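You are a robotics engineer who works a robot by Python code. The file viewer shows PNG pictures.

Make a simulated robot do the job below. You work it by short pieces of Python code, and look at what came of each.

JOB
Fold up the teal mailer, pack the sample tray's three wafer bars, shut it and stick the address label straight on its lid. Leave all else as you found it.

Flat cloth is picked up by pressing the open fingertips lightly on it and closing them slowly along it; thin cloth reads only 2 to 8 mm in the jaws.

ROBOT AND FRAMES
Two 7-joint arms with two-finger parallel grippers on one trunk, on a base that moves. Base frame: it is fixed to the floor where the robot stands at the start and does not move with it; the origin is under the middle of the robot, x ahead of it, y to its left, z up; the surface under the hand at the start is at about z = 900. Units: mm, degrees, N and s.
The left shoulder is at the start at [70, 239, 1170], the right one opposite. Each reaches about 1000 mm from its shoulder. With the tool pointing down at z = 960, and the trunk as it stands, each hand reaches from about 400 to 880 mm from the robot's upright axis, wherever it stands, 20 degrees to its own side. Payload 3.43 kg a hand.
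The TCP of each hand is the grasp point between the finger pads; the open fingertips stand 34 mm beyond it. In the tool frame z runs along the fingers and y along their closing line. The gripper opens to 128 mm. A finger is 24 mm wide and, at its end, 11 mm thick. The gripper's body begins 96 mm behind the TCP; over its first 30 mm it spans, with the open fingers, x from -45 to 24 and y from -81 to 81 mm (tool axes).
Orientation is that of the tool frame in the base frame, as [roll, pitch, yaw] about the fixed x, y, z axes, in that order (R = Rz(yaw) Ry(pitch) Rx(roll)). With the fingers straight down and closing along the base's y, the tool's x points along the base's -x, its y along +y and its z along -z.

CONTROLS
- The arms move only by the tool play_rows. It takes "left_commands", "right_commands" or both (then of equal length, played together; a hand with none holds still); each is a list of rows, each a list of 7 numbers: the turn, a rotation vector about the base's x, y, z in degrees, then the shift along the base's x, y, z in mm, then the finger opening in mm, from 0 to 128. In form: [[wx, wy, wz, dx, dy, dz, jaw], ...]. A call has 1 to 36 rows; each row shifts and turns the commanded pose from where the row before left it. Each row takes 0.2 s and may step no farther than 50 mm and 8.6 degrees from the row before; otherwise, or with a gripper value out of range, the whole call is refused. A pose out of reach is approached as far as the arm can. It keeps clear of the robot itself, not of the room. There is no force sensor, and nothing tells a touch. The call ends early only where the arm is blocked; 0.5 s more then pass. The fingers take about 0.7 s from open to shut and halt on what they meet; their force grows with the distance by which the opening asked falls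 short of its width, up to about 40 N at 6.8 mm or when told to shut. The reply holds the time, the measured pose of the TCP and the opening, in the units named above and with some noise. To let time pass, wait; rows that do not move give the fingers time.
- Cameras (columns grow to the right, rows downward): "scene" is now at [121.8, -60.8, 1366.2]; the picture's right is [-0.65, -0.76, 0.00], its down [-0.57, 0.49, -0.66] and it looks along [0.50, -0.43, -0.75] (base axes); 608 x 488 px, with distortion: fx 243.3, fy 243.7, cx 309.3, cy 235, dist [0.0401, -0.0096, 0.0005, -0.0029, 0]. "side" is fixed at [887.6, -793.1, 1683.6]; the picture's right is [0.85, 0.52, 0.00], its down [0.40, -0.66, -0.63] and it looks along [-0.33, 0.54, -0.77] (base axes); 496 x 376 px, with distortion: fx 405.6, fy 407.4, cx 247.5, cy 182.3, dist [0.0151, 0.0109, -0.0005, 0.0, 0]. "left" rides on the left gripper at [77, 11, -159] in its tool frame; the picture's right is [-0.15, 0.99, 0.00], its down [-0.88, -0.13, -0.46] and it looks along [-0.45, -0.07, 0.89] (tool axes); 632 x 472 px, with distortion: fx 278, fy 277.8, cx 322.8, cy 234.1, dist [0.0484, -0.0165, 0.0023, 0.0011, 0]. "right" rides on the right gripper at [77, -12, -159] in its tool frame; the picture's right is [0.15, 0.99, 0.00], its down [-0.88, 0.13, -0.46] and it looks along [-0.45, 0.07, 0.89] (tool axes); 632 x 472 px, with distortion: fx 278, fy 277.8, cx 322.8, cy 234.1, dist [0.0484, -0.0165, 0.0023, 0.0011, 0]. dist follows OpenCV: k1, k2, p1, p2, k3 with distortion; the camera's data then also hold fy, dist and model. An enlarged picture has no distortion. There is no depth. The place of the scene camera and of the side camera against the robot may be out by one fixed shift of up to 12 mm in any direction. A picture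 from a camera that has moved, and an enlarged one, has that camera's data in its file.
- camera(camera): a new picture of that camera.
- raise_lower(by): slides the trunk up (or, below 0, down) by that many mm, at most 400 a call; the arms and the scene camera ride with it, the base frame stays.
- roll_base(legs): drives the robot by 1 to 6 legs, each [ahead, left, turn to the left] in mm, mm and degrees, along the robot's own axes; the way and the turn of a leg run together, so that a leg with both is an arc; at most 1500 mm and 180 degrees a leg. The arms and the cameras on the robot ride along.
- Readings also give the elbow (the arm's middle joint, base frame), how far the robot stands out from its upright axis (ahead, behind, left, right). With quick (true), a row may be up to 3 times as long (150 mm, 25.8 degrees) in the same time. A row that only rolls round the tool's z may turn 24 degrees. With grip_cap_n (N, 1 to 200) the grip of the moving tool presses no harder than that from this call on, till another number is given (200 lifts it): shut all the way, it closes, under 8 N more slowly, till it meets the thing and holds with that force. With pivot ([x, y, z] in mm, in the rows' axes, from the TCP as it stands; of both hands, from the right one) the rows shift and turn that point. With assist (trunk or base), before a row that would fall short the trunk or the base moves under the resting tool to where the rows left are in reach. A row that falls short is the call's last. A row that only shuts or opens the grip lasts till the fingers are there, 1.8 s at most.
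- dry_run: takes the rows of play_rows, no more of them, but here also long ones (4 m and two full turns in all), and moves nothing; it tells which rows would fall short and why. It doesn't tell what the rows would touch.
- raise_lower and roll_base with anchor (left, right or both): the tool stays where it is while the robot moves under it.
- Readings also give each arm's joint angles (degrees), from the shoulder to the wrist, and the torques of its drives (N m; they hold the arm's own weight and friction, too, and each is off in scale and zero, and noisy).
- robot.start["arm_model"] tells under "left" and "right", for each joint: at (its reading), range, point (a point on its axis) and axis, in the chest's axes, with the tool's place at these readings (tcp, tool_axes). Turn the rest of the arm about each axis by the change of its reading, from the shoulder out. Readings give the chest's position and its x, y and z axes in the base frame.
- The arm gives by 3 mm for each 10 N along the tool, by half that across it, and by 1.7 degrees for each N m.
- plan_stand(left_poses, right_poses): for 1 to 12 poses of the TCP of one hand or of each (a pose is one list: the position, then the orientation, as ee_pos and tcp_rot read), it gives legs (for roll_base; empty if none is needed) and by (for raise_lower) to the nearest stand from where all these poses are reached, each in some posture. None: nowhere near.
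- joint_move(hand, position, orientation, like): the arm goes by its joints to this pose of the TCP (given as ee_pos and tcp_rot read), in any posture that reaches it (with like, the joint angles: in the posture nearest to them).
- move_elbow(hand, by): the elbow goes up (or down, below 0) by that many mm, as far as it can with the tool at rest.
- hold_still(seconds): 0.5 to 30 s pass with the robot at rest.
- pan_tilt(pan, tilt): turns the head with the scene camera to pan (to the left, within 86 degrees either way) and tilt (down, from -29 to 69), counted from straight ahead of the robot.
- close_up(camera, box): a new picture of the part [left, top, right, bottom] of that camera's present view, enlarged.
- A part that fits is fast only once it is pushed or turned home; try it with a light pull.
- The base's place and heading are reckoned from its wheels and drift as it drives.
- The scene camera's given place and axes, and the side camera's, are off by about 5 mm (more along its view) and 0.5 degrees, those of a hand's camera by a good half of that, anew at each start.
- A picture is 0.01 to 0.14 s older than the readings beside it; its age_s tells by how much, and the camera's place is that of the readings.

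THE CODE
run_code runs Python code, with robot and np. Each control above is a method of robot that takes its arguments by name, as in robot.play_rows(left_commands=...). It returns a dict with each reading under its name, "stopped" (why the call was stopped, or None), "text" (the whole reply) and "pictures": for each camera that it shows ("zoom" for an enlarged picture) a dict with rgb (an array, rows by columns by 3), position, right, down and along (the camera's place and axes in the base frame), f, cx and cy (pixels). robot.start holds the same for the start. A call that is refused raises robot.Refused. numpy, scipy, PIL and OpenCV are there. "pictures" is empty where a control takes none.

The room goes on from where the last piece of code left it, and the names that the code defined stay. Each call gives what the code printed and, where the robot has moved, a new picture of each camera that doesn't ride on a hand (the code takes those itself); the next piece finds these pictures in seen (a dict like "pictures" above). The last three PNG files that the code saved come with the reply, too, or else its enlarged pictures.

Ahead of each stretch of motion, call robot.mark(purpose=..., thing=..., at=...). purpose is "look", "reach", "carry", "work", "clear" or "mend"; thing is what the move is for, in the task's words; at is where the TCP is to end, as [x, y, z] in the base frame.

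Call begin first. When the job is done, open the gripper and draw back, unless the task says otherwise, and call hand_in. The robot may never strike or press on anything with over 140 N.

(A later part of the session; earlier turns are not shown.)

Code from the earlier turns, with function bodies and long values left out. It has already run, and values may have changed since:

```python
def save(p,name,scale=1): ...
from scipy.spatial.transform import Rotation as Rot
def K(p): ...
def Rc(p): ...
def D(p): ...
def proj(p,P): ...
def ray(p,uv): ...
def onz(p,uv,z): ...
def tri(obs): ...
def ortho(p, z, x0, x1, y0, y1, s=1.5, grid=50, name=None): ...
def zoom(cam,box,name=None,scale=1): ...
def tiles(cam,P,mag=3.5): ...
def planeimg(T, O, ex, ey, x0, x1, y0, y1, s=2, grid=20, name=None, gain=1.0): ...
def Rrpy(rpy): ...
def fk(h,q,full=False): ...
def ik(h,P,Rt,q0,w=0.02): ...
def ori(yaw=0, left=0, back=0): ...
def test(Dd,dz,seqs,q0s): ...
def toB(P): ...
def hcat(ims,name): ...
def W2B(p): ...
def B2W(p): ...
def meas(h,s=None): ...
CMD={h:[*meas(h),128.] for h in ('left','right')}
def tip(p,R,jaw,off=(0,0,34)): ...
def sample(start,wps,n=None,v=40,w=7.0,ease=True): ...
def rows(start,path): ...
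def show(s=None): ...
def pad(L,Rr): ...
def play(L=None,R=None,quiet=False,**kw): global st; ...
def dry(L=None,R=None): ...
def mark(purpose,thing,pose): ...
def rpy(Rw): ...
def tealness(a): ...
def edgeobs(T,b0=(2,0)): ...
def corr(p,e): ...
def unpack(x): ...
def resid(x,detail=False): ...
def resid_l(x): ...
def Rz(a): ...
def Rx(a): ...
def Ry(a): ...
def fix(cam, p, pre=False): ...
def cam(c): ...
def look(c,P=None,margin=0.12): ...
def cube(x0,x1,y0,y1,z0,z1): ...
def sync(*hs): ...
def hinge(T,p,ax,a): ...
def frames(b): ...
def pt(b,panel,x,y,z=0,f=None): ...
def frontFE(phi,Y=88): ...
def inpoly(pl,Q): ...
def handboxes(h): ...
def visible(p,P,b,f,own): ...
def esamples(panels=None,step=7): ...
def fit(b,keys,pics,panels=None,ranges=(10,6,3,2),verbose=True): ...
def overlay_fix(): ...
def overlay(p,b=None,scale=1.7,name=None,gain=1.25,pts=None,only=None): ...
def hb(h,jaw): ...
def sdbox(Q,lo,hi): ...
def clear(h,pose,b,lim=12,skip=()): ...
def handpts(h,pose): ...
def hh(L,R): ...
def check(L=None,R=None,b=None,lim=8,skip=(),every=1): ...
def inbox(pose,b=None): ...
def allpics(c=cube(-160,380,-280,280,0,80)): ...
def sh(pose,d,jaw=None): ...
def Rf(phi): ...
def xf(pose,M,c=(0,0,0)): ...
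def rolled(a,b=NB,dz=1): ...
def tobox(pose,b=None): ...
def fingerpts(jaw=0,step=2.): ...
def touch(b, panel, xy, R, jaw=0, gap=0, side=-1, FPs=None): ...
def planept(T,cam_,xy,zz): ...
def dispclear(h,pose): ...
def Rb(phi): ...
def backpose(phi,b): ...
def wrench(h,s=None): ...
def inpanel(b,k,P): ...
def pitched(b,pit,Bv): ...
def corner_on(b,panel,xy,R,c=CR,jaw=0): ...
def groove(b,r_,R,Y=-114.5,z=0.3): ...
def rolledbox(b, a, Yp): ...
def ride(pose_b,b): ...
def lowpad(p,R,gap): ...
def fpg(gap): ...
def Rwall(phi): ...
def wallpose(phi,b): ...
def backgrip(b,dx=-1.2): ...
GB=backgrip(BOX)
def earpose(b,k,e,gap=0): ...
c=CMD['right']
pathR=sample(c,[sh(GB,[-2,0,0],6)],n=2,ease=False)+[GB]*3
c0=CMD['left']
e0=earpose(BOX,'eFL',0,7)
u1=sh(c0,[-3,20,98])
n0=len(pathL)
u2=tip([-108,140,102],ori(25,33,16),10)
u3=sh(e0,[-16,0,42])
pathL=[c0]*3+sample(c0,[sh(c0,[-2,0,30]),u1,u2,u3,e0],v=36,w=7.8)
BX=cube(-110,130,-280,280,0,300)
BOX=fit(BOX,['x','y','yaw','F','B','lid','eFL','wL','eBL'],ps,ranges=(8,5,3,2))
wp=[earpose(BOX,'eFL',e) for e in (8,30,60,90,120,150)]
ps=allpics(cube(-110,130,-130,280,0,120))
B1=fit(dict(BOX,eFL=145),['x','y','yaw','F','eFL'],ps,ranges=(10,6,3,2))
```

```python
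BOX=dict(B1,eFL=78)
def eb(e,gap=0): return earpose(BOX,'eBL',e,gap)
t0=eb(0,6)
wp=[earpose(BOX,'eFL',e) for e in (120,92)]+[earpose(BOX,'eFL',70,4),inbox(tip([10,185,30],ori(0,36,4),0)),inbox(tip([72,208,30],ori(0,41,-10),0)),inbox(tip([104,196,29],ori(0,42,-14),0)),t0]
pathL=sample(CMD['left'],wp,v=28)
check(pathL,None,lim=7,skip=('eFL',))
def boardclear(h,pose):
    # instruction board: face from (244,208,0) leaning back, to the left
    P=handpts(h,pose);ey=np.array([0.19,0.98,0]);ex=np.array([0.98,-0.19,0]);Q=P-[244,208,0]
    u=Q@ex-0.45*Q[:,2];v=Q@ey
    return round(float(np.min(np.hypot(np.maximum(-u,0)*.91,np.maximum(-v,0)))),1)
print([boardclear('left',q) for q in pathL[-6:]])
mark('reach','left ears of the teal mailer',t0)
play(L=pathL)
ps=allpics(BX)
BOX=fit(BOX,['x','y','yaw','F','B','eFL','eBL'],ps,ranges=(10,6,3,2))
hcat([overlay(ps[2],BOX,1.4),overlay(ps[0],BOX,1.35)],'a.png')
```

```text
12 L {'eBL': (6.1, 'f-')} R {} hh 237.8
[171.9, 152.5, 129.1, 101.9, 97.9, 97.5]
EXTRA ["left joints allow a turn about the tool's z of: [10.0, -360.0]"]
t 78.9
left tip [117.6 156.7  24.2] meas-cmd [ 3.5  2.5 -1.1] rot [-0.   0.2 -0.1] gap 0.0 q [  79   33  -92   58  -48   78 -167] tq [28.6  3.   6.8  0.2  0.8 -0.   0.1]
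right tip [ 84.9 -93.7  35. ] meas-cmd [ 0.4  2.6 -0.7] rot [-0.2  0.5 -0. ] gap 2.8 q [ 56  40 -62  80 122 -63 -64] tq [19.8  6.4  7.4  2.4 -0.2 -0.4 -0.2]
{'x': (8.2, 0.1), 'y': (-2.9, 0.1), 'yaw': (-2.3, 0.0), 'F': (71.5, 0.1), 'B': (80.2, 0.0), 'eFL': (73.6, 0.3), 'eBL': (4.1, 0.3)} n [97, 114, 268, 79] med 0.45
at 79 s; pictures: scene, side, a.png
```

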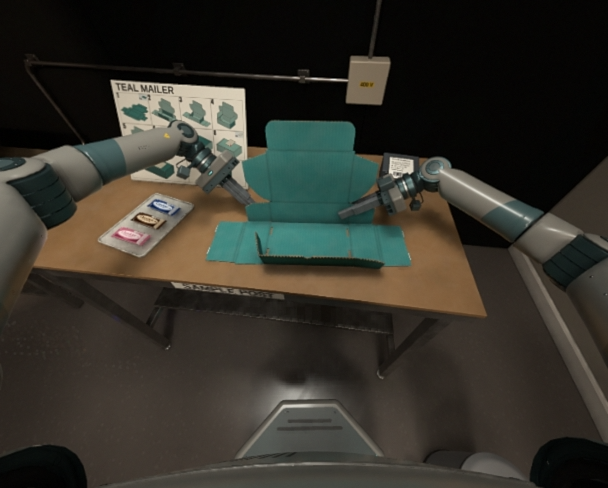

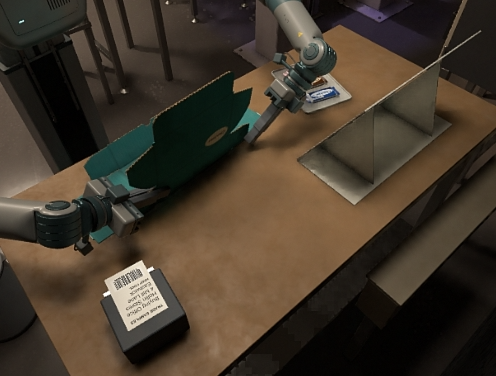

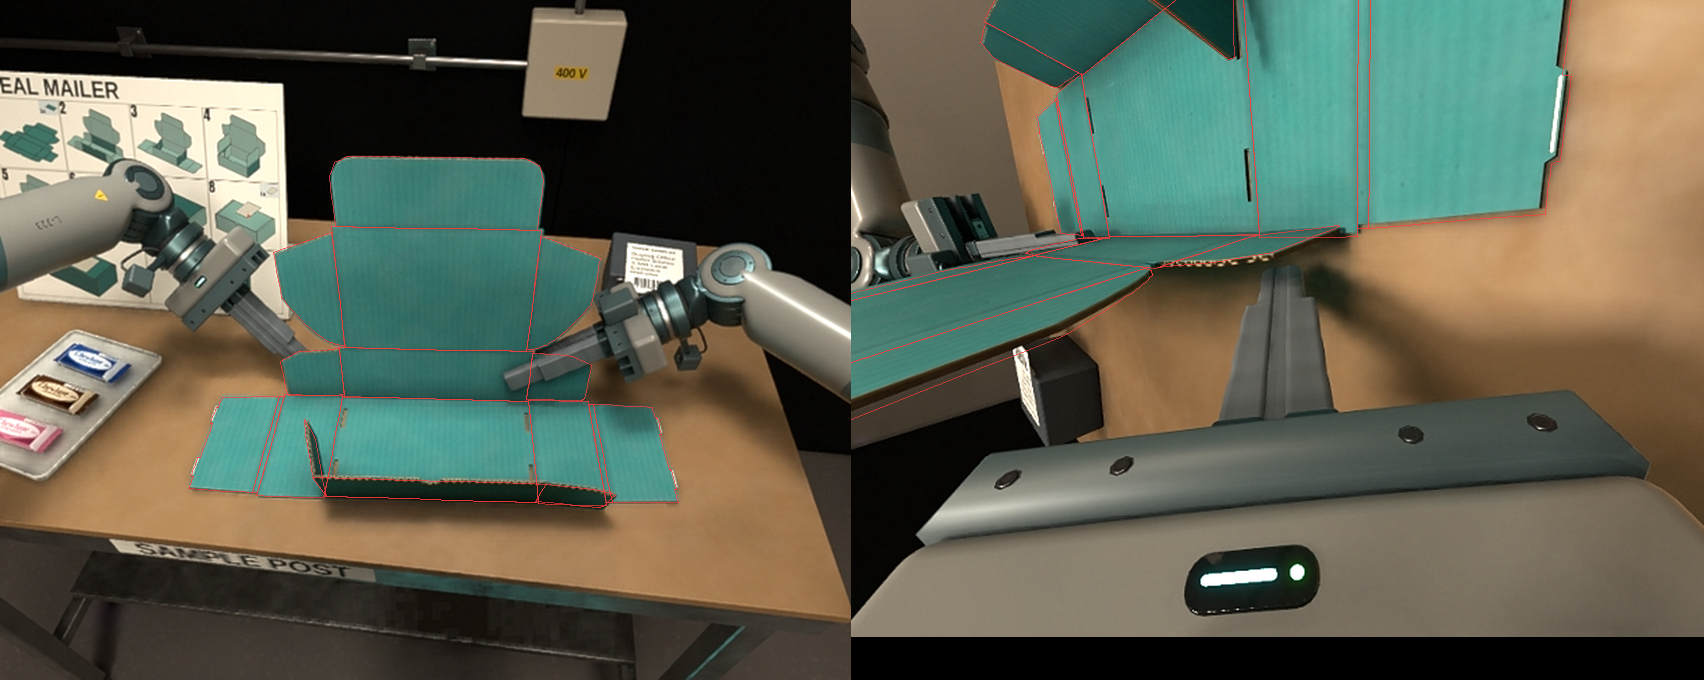

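```python
sync('left')
wp=[eb(e) for e in (8,30,60,90,120,145,165)]
print(clear('left',wp[-1],dict(BOX,eBL=165),12))
mark('work','left ears of the teal mailer',wp[-1])
play(L=sample(CMD['left'],wp,v=17))
ps=allpics(cube(-110,130,-130,280,0,120))
B1=fit(dict(BOX,eBL=160),['x','y','yaw','F','eFL','eBL'],ps,ranges=(10,6,3,2))
hcat([overlay(ps[2],B1,1.4),overlay(ps[0],B1,1.35)],'a.png')
```

```text
{'eBL': (0.4, 'f-')}
EXTRA ["left joints allow a turn about the tool's z of: [80.0, -290.0]"]
t 82.0
left tip [64.3 65.3 33.4] meas-cmd [-2.3 -1.7  0.1] rot [-0.  -0.2 -0. ] gap 0.0 q [  91   38 -107  108 -103   45 -107] tq [25.2  0.7  8.1  0.  -0.2 -0.8  0.1]
right tip [ 84.6 -93.6  35.7] meas-cmd [ 0.2  2.7 -0.3] rot [0.3 0.5 0.1] gap 2.8 q [ 56  40 -62  79 122 -63 -65] tq [20.2  6.4  7.2  2.6 -0.2 -0.  -0.2]
{'x': (6.4, 0.1), 'y': (-5.6, 0.2), 'yaw': (-1.7, 0.0), 'F': (72.2, 0.1), 'eFL': (73.8, 0.3), 'eBL': (164.5, 0.6)} n [81, 137, 130, 77] med 0.46
at 82 s; pictures: scene, side, a.png
```

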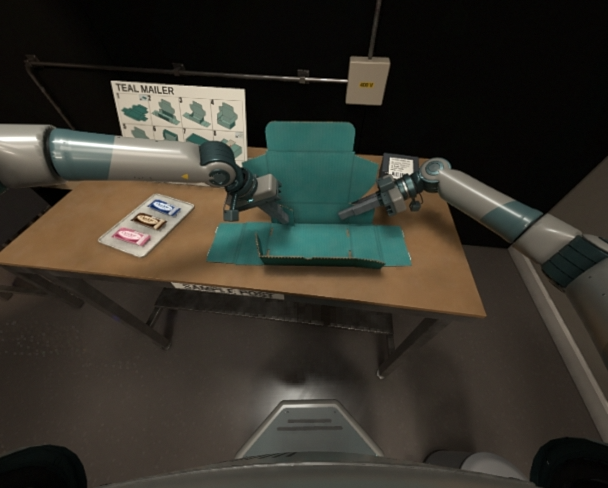

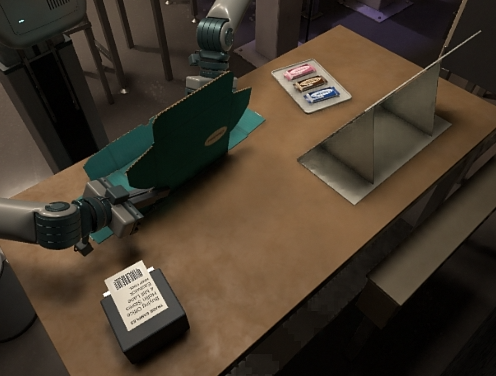

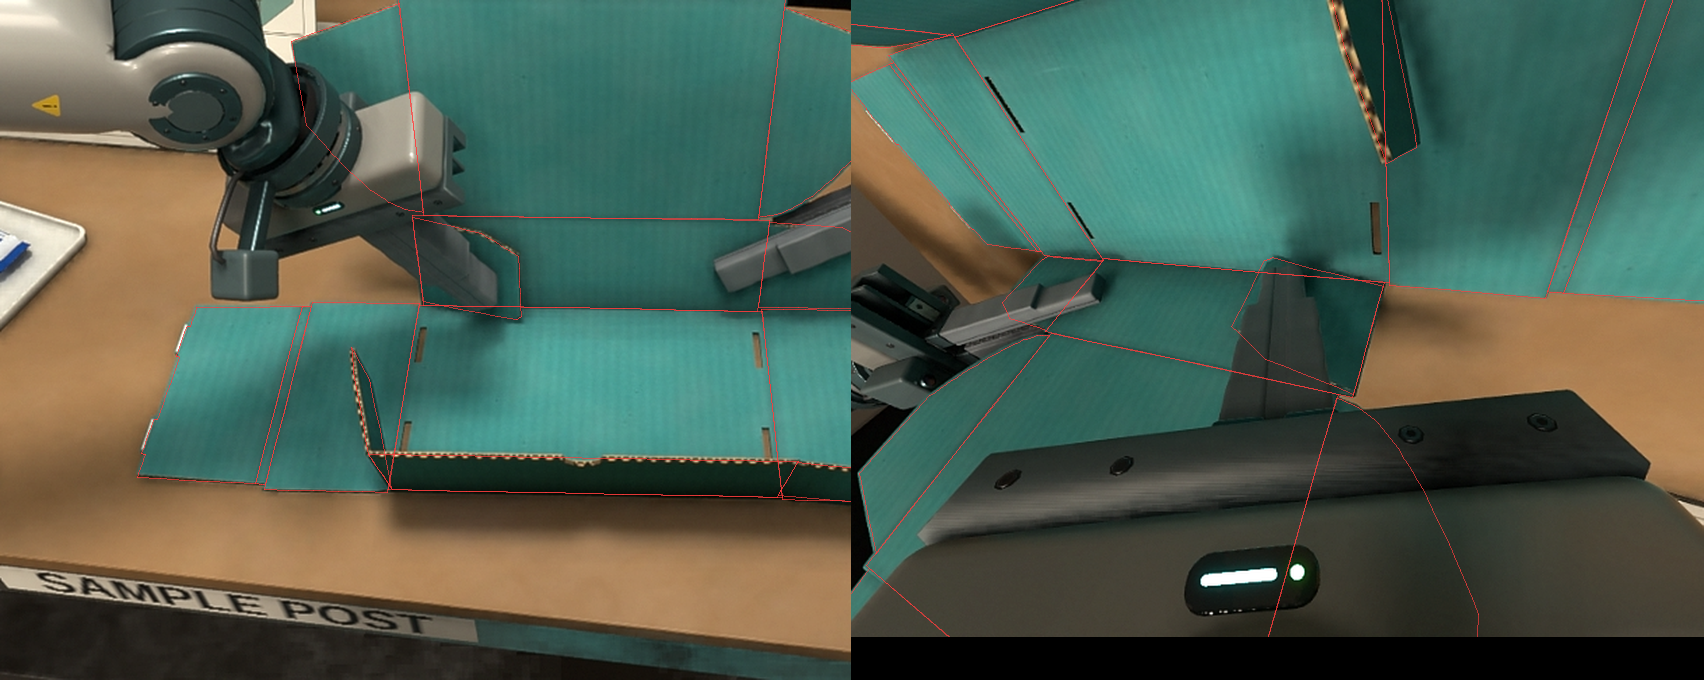

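```python
def hinge(T,p,ax,a):
    p=np.array(p,float)+[0,0,-1.1]
    R=Rot.from_rotvec(np.radians(a)*np.array(ax,float)).as_matrix();M=np.eye(4);M[:3,:3]=R;M[:3,3]=p-R@p;return T@M
BOX=fit(B1,['x','y','yaw','F','B','eFL','eBL'],allpics(BX),ranges=(4,3,2))
def boxrot(pose,b,M,c):
    # rotate a work-frame pose about a line given in the box frame
    return inbox(xf(tobox(pose,b),M,c),b)
Rs=Rz(BOX['yaw'])@ori(0,50,0)
preS=tip(pt(BOX,'base',0,312,3),Rs,0,(0,11,34))
wp=[eb(e) for e in (135,105)]+[eb(80,3),inbox(tip([22,200,48],ori(0,40,0),0)),inbox(tip([3,296,72],ori(0,48,0),0)),sh(preS,[0,2,28]),preS]
pathL=sample(CMD['left'],wp,v=30)
GR0=CMD['right']
GR1=sh(boxrot(GR0,BOX,Rx(6.5),(0,-187,0)),[0,0,1.5])
pathR=[GR0]*(len(pathL)-4)+sample(GR0,[GR1],n=5)
RB=rolledbox(dict(BOX,eBL=86),6.5,-187)
print(pt(RB,'iL',0,276),clear('left',preS,RB,30),clear('right',GR1,dict(RB,oR=4),25))
mark('reach','left side wall of the teal mailer',preS)
play(pathL,pathR)
ps=allpics(BX)
RB=fit(RB,['x','y','z','yaw','roll','pitch','F','B','eFL','eBL','oL','oR'],ps,ranges=(10,6,3,2))
hcat([overlay(ps[2],RB,1.4),overlay(ps[0],RB,1.35)],'a.png')
print(pt(RB,'iL',0,276,-2))
```

```text
{'x': (6.4, 0.1), 'y': (-4.4, 0.1), 'yaw': (-1.7, 0.0), 'F': (71.5, 0.2), 'B': (79.8, 0.0), 'eFL': (74.4, 0.3), 'eBL': (164.5, 0.5)} n [79, 130, 249, 79] med 0.49
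[ 14.27 268.62  52.62] {'table': (5.2, 'f+')} {'B': (-4.1, 'f-'), 'lid': (9.3, 'f-'), 'eBR': (-4.6, 'F-'), 'wR': (6.0, 'F-'), 'table': (17.7, 'cam')}
EXTRA ["left joints allow a turn about the tool's z of: [0.0, -360.0]", "right joints allow a turn about the tool's z of: [260.0, -110.0]"]
t 86.3
left tip [ 14.7 297.6  15.2] meas-cmd [-0.5 -2.8  1.6] rot [ 0.2 -0.   0. ] gap 0.0 q [  53   61  -62   86  -57   70 -172] tq [19.5 11.7  7.9  2.2  0.8 -0.3  0.1]
right tip [ 85.  -99.4  45.6] meas-cmd [ 0.6  1.7 -2.3] rot [-0.6  0.4  0.1] gap 2.8 q [ 53  40 -58  78 127 -64 -70] tq [22.3  7.4  9.5  3.5  0.8 -0.2 -0.2]
{'x': (7.0, 0.1), 'y': (-7.4, 0.2), 'z': (19.0, 0.1), 'yaw': (-2.0, 0.0), 'roll': (5.4, 0.0), 'pitch': (-0.0, 0.1), 'F': (70.1, 0.2), 'B': (80.1, 0.1), 'eFL': (72.2, 2.6), 'eBL': (86.2, 0.3), 'oL': (0.7, 0.2), 'oR': (2.6, 0.2)} n [136, 131, 267, 79] med 0.39
[ 16.71 267.15  47.19]
at 86 s; pictures: scene, side, a.png
```

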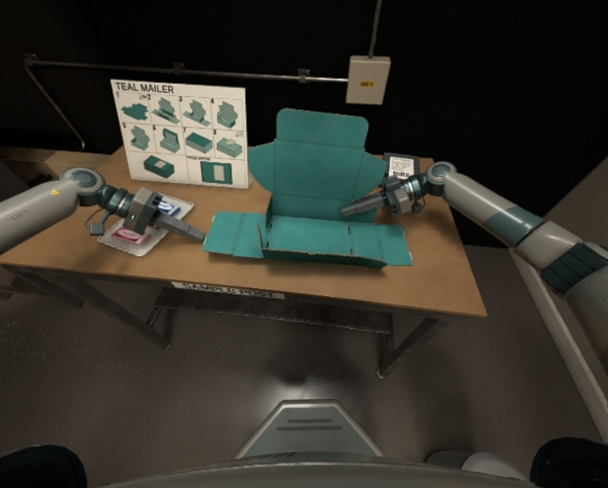

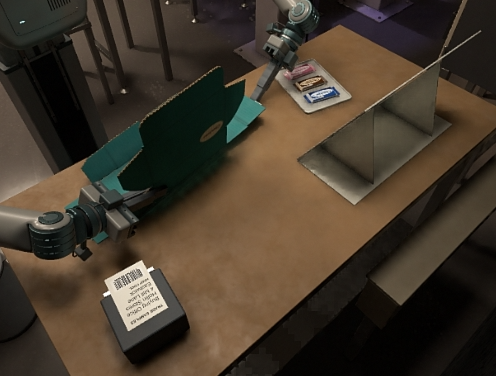

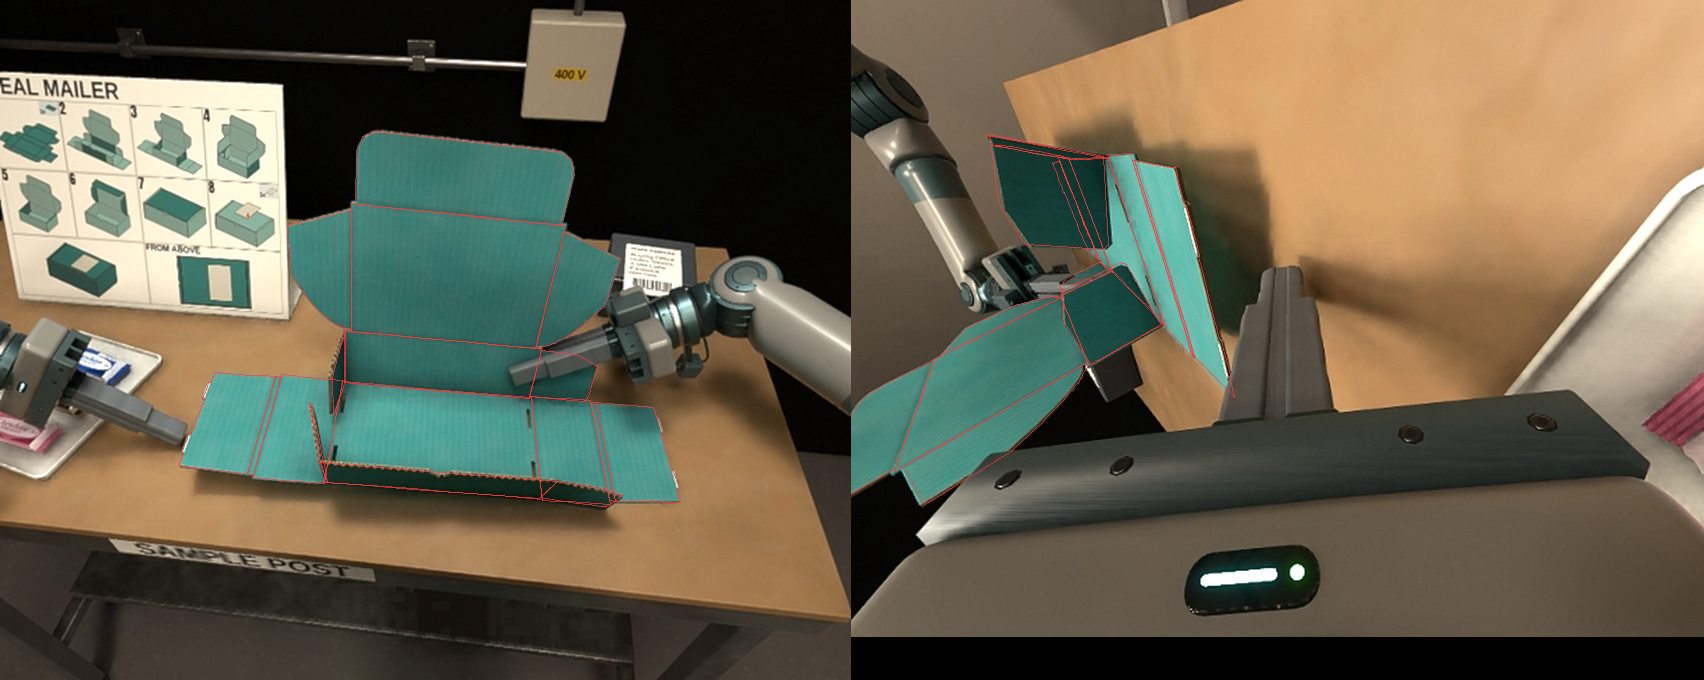

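```python
BOX=dict(BOX,F=RB['F'],eBL=RB['eBL'],eFL=73)
def sidelift(b,n,o,tilt=50,back=0,ov=31):
    s=1 if n=='L' else -1;R=Rz(b['yaw'])@ori(0,s*tilt,back);c=(0,-11*s,34);bb=dict(b,**{'o'+n:o,'s'+n:3,'i'+n:2})
    if o+5<90-tilt: return tip(pt(bb,'i'+n,0,276*s,-2.2)+ov*R[:,2],R,0,c)
    return tip(pt(bb,'i'+n,0,(276-ov+np.interp(o,[35,88],[0,4]))*s,-1.2),R,0,c)
sync('left')
und=tip(pt(RB,'iL',0,276,-2.2)*[1,1,0]+[0,-23.5,23.3],CMD['left'][1],0,(0,-11,34))
wp=[sidelift(BOX,'L',o,back=np.interp(o,[15,40],[2,5])) for o in (17,25,34,45,58,72,87)]
for q in [und]+wp: print((q[0]+q[1]@[0,-11,34]).round(1))
p1=sample(CMD['left'],[und],n=4);p2=sample(und,wp[:1],n=3,ease=False);p3=sample(wp[0],wp[1:],v=20)
pathL=p1+p2+p3
GR0b=sh(GR0,[0,0,-0.7])
pathR=[GR1]*4+sample(GR1,[GR0b],n=4)
dry(pathL,pathR)
```

```text
[ 16.7 243.7  23.3]
[ 14.5 239.1  32.2]
[ 14.7 230.6  52.2]
[ 14.8 217.7  73.1]
[ 12.3 201.5  92.8]
[ 11.7 179.1 110.6]
[ 10.9 151.  123.8]
[  9.9 118.  129.9]
every row is in reach
at 86 s; pictures: scene, side
```

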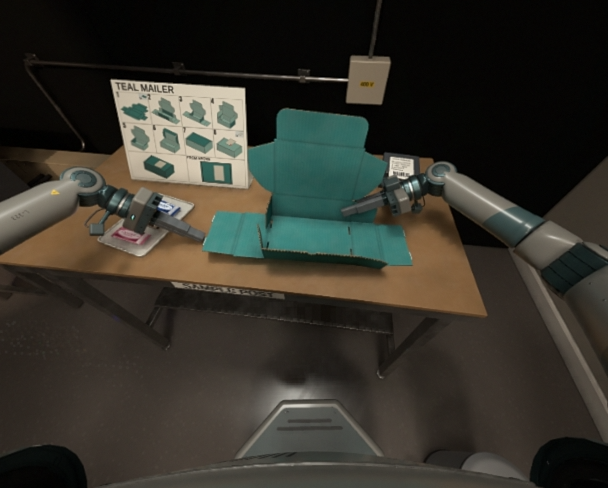

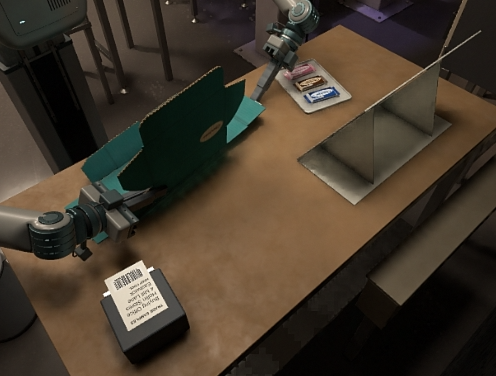

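```python
GR0b=sh(boxrot(GR0,BOX,Rx(-1.0),(0,-117,0)),[0,0,-0.5])
pathR=[GR1]*4+sample(GR1,[GR0b],n=4)
p3=sample(wp[0],wp[1:5],v=20)
mark('work','left side wall of the teal mailer',wp[4])
play(p1+p2+p3,pathR)
ps=allpics(BX)
B1=fit(dict(BOX,oL=58,sL=3,iL=2),['x','y','z','yaw','roll','pitch','F','B','eFL','eBL','oL','sL'],ps,ranges=(10,6,3,2))
hcat([overlay(ps[2],B1,1.4),overlay(ps[0],B1,1.35)],'a.png')
```

```text
EXTRA ["left joints allow a turn about the tool's z of: [20.0, -360.0]", "right joints allow a turn about the tool's z of: [260.0, -110.0]"]
t 90.2
left tip [ 12.4 186.2 101.9] meas-cmd [-0.1  0.  -0.3] rot [-0.1 -0.3  0.3] gap 0.0 q [  59   59  -62  104  -66   60 -150] tq [20.   9.1  8.8  1.8  1.  -0.6  0. ]
right tip [ 84.9 -93.1  34.9] meas-cmd [ 0.8  2.6 -0.1] rot [0.2 0.6 0.7] gap 2.9 q [ 56  39 -62  79 121 -64 -64] tq [21.4  6.6  7.6  2.4 -0.2  0.1 -0.1]
{'x': (7.1, 0.1), 'y': (-5.2, 0.2), 'z': (0.2, 0.1), 'yaw': (-1.1, 0.0), 'roll': (-0.1, 0.0), 'pitch': (-0.1, 0.1), 'F': (71.3, 0.1), 'B': (80.3, 0.1), 'eFL': (76.9, 0.4), 'eBL': (85.1, 0.2), 'oL': (55.6, 0.3), 'sL': (11.2, 0.6)} n [137, 129, 275, 60] med 0.42
at 90 s; pictures: scene, side, a.png
```

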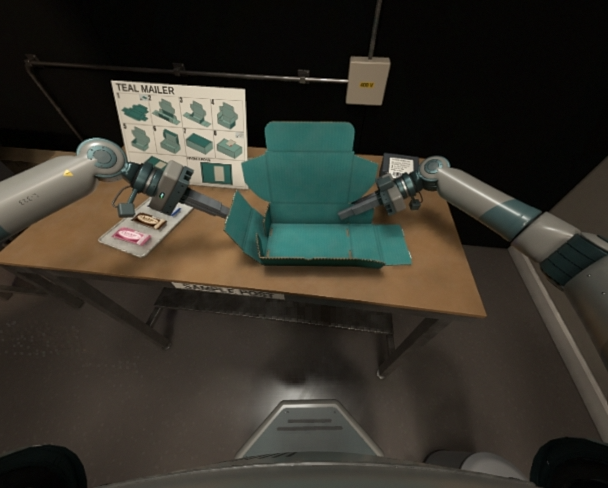

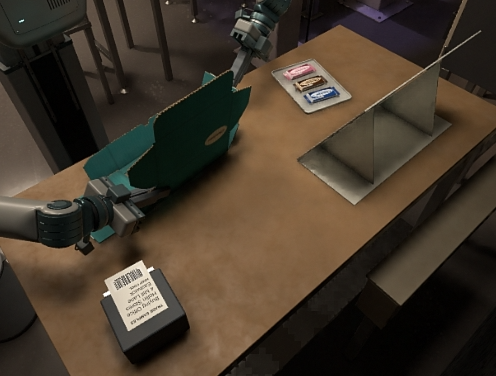

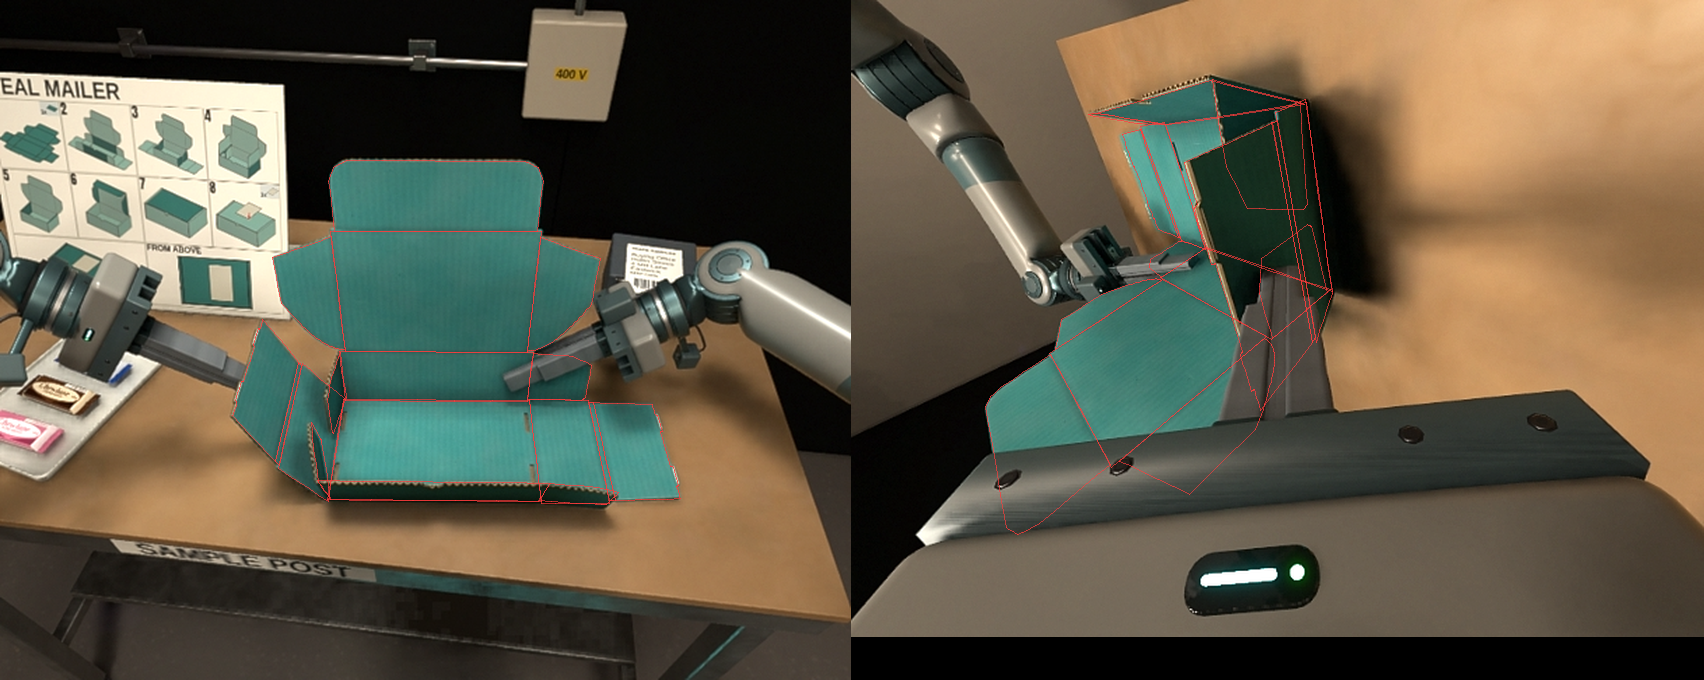

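```python
BOX=dict(B1,z=0,roll=0,pitch=0)
def chain(b,n,o,rl,fs=0.55): return dict(b,**{'o'+n:o,'s'+n:rl*fs,'i'+n:rl*(1-fs)})
def sidepush(b,n,o,rl,tilt,r_=46,back=4):
    s=1 if n=='L' else -1;R=Rz(b['yaw'])@ori(0,s*tilt,back)
    return tip(pt(chain(b,n,o,rl),'i'+n,0,(202.3+r_)*s,-1.2),R,0,(0,-11*s,34))
p,R=meas('left');print(inpanel(BOX,'iL',p+R@[0,-11,34]))
sync('left')
wp=[sidepush(BOX,'L',*a) for a in [(68,13,50),(80,14,50),(89,17,49),(91,30,46),(91,45,41)]]
pathL=sample(CMD['left'],wp,v=15)
GR2=boxrot(CMD['right'],BOX,Ry(-9.5),(76.4,0,1.1))
pathR=[CMD['right']]+sample(CMD['right'],[GR2],n=4)
print(len(pathL))
mark('work','left side wall of the teal mailer',wp[-1])
play(pathL,pathR)
ps=allpics(BX)
B1=fit(chain(dict(BOX,B=89.5,eFL=90,eBL=90),'L',91,45),['x','y','z','yaw','roll','pitch','F','B','eFL','oL','sL'],ps,ranges=(10,6,3,2))
hcat([overlay(look('scene',cube(-100,100,0,200,0,170)),B1,1.4),overlay(ps[0],B1,1.35)],'a.png')
```

```text
[  1.24 247.14  -4.  ]
10
EXTRA ["left joints allow a turn about the tool's z of: [40.0, -300.0]", "right joints allow a turn about the tool's z of: [270.0, -110.0]"]
t 92.8
left tip [  8.1  89.1 108.5] meas-cmd [-0.8  3.1  1. ] rot [ 0.1  0.3 -0.2] gap 0.0 q [  70   48  -70  110  -82   62 -126] tq [22.8  2.5  7.8  2.7  0.7 -1.1  0.1]
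right tip [ 79.6 -94.5  36.2] meas-cmd [0.8 1.1 1.2] rot [0.2 0.5 0.3] gap 2.9 q [ 54  42 -62  86 118 -57 -68] tq [20.2  6.4  7.4  2.9 -0.   0.2  0.1]
{'x': (6.0, 0.1), 'y': (-6.1, 0.2), 'z': (0.3, 0.1), 'yaw': (-1.0, 0.0), 'roll': (0.0, 0.0), 'pitch': (0.2, 0.1), 'F': (69.5, 0.1), 'B': (90.2, 0.1), 'eFL': (95.3, 0.7), 'oL': (89.9, 0.4), 'sL': (26.0, 0.9)} n [147, 126, 208, 76] med 0.44
at 93 s; pictures: scene, side, a.png
```

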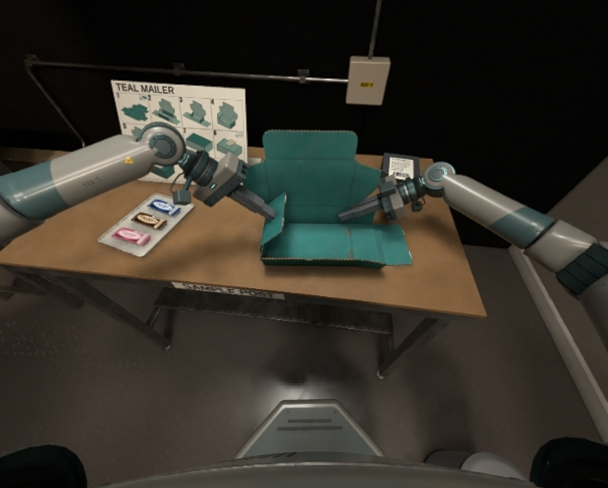

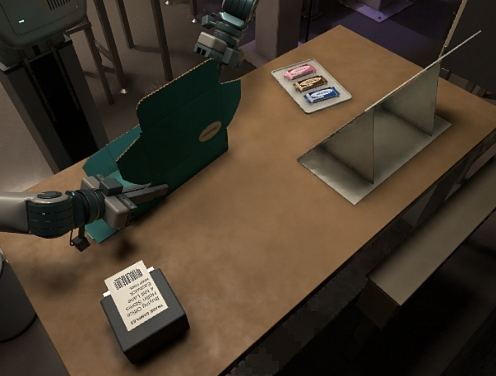

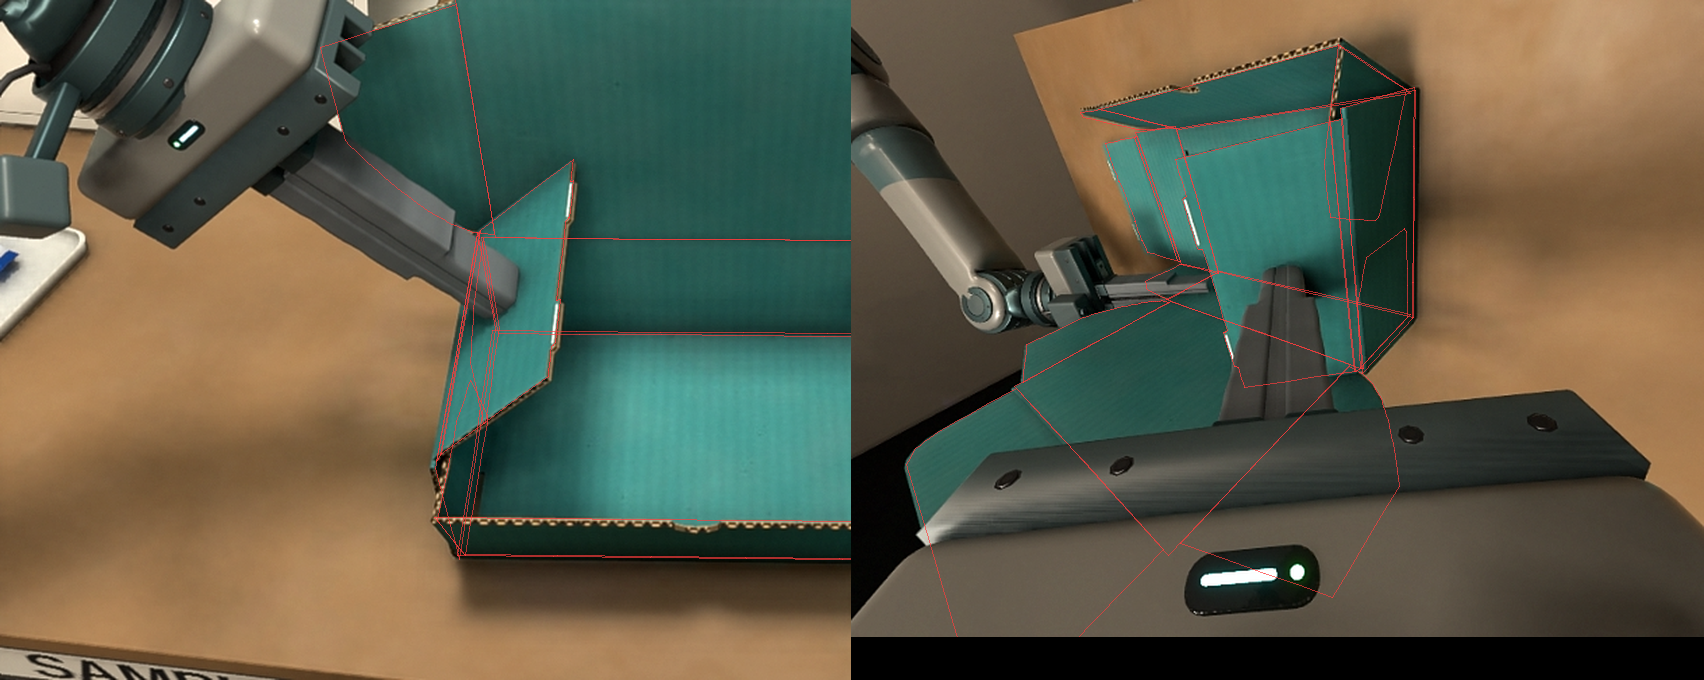

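```python
BOX=dict(B1,z=0,roll=0,pitch=0)
def quant(path,start):
    out=[];last=start
    for i,q in enumerate(path):
        j=q[2]
        if abs(j-last)<3.2: j=last
        out.append([q[0],q[1],j]);last=j
    return out
def rollpose(b,n,rl,tilt,r_,g=None,c=0,o=90,back=3,X=0,fs=.52):
    s=1 if n=='L' else -1;Rb_=ori(0,s*tilt,back);bb=chain(dict(b,x=0,y=0,yaw=0),n,o,rl,fs)
    P=pt(bb,'i'+n,X,(202.3+r_)*s,-1.6)
    lead=11*np.sin(np.radians(max(0,90-rl-tilt)));P=P-lead*frames(bb)['i'+n][:3,2]
    if g is None: g=(121.1+c-s*P[1])/np.cos(np.radians(tilt))
    return inbox(tip(P,Rb_,g,(0,-s*g/2,34)),b)
RP=[(55,30,39,35,0),(65,22,44,62,0),(78,24,47,None,4),(92,26,50,None,2),(110,22,52,None,.5),(130,16,52,None,0),(150,10,52,None,0),(166,4,52,None,0)]
wp=[rollpose(BOX,'L',a,t,r_,g_,c) for a,t,r_,g_,c in RP]
for q,a in zip(wp,RP): print(a[0],round(q[2],1),clear('left',q,chain(BOX,'L',90,a[0],.52),8))
sync('left')
pathL=sample(CMD['left'],wp[:2],n=5)+[wp[1]]+sample(wp[1],wp[2:6],n=8)
mark('work','left side wall of the teal mailer',wp[5])
play(L=quant(pathL,0))
ps=allpics(BX)
B1=fit(chain(BOX,'L',90,130,.52),['x','y','yaw','F','eFL','oL','sL'],ps,ranges=(8,5,3,2))
hcat([overlay(look('scene',cube(-100,100,0,200,0,110)),B1,1.4),overlay(ps[0],B1,1.35)],'a.png')
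```

```text
55 35.0 {'oL': (6.7, 'f+'), 'sL': (3.4, 'f+'), 'iL': (-0.7, 'f-')}
65 62.0 {'iL': (-0.8, 'f-')}
78 60.4 {'oL': (4.4, 'f+'), 'sL': (7.4, 'f+'), 'iL': (-0.7, 'f-')}
92 64.4 {'eBL': (5.2, 'f+'), 'oL': (2.4, 'f+'), 'iL': (-0.0, 'f-')}
110 60.5 {'eBL': (3.8, 'f+'), 'oL': (0.8, 'f+'), 'iL': (-0.7, 'f-')}
130 49.2 {'eBL': (3.3, 'f+'), 'oL': (0.2, 'f+'), 'iL': (-0.6, 'f-')}
150 34.4 {'eBL': (3.2, 'f+'), 'oL': (0.4, 'f+'), 'iL': (-0.5, 'f-')}
166 20.7 {'eBL': (3.2, 'f+'), 'eFL': (7.6, 'f-'), 'oL': (0.2, 'f+'), 'sL': (3.7, 'F+'), 'iL': (-0.4, 'f-')}
EXTRA ["left joints allow a turn about the tool's z of: [60.0, -290.0]"]
t 96.3
left tip [ 9.5 89.7 72.2] meas-cmd [ 1.4  0.9 31.8] rot [-4.6 -0.5 -0.4] gap 55.9 q [  77   39  -78  109  -94   76 -113] tq [ -4.8  -1.7 -18.2  -4.   -3.1   3.2   0. ]
right tip [ 79.6 -95.1  36.1] meas-cmd [0.6 0.5 1.2] rot [ 0.1  0.4 -0. ] gap 3.1 q [ 54  42 -62  85 118 -57 -69] tq [20.3  3.9  7.6  6.4  1.1 -1.1 -0.1]
{'x': (6.7, 0.2), 'y': (-6.1, 0.2), 'yaw': (-1.1, 0.0), 'F': (72.2, 0.2), 'eFL': (87.1, 0.5), 'oL': (96.5, 0.4), 'sL': (63.4, 0.4)} n [113, 120, 192, 54] med 0.67
at 96 s; pictures: scene, side, a.png
```

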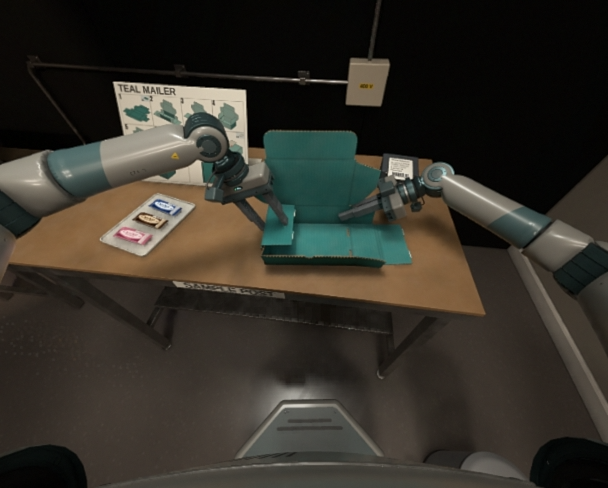

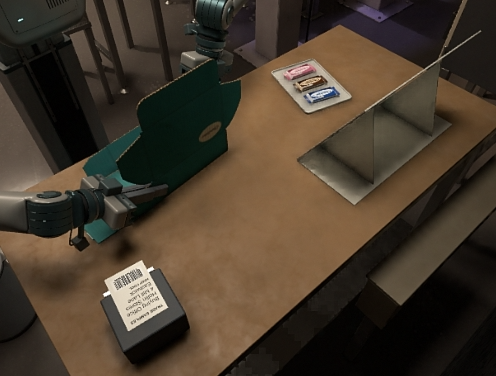

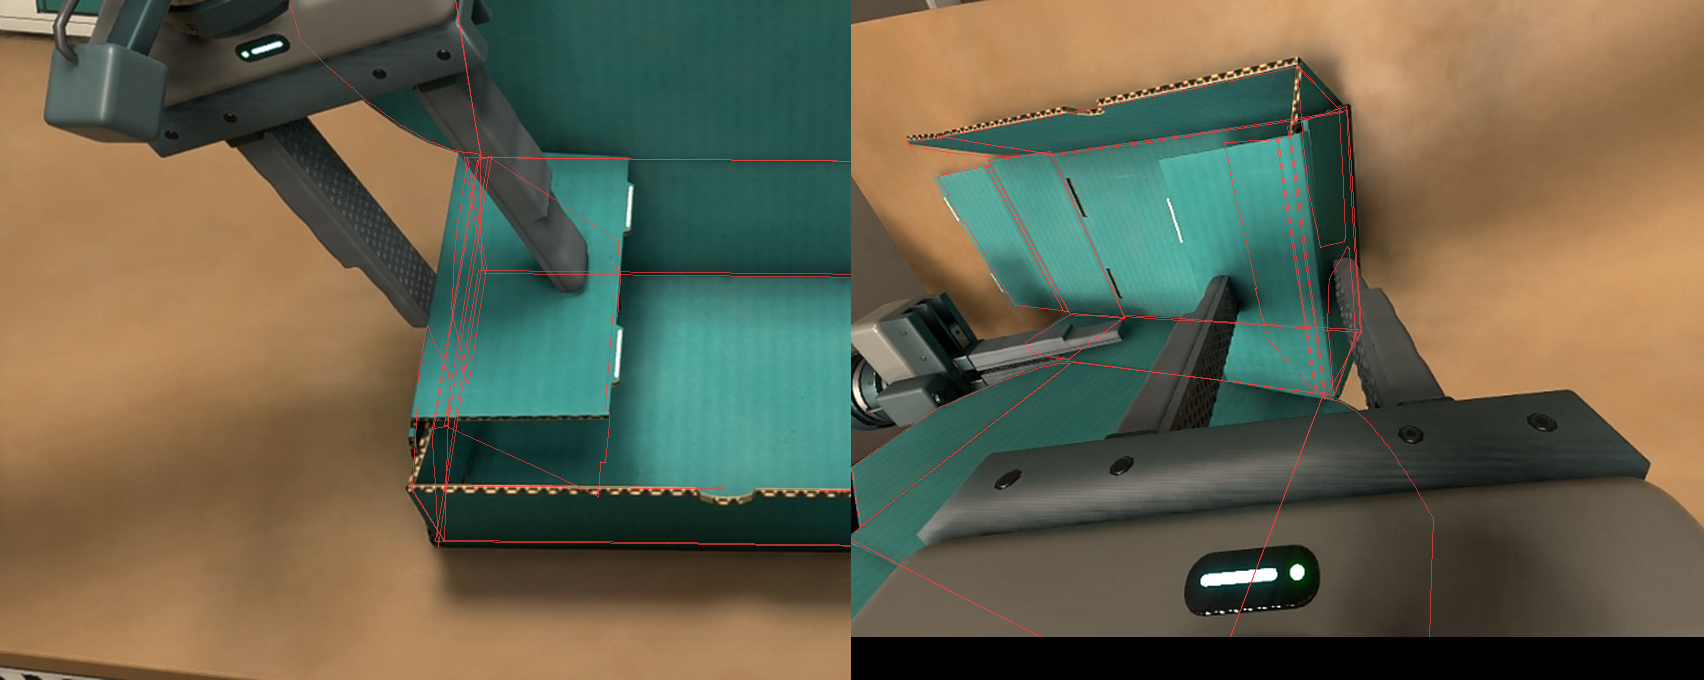

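```python
B1=fit(chain(BOX,'L',90,90,.52),['x','y','yaw','F','B','eFL','oL','sL','iL'],ps,ranges=(8,5,3,2))
a=overlay(look('scene',cube(-100,-50,90,135,40,90)),None,1.4,None,1.5)
b=overlay(look('scene',cube(55,95,40,135,60,95)),None,1.4,None,1.8)
hcat([a,b],'a.png')
a=overlay(look('left',cube(-100,-50,95,135,40,90)),None,1.35,None,1.5)
b=overlay(look('right',cube(-100,100,40,135,0,90)),None,1.35,None,2.2)
hcat([a,b],'b.png')
overlay(look('left',cube(50,90,60,135,60,90)),None,1.5,'c.png',1.8)
```

```text
{'x': (5.7, 0.1), 'y': (-6.4, 0.2), 'yaw': (-1.0, 0.0), 'F': (73.0, 0.1), 'B': (89.8, 0.1), 'eFL': (98.3, 0.9), 'oL': (92.3, 0.6), 'sL': (-16.8, 7.5), 'iL': (105.8, 6.8)} n [128, 120, 195, 65] med 0.52
at 96 s; pictures: a.png, b.png, c.png
```

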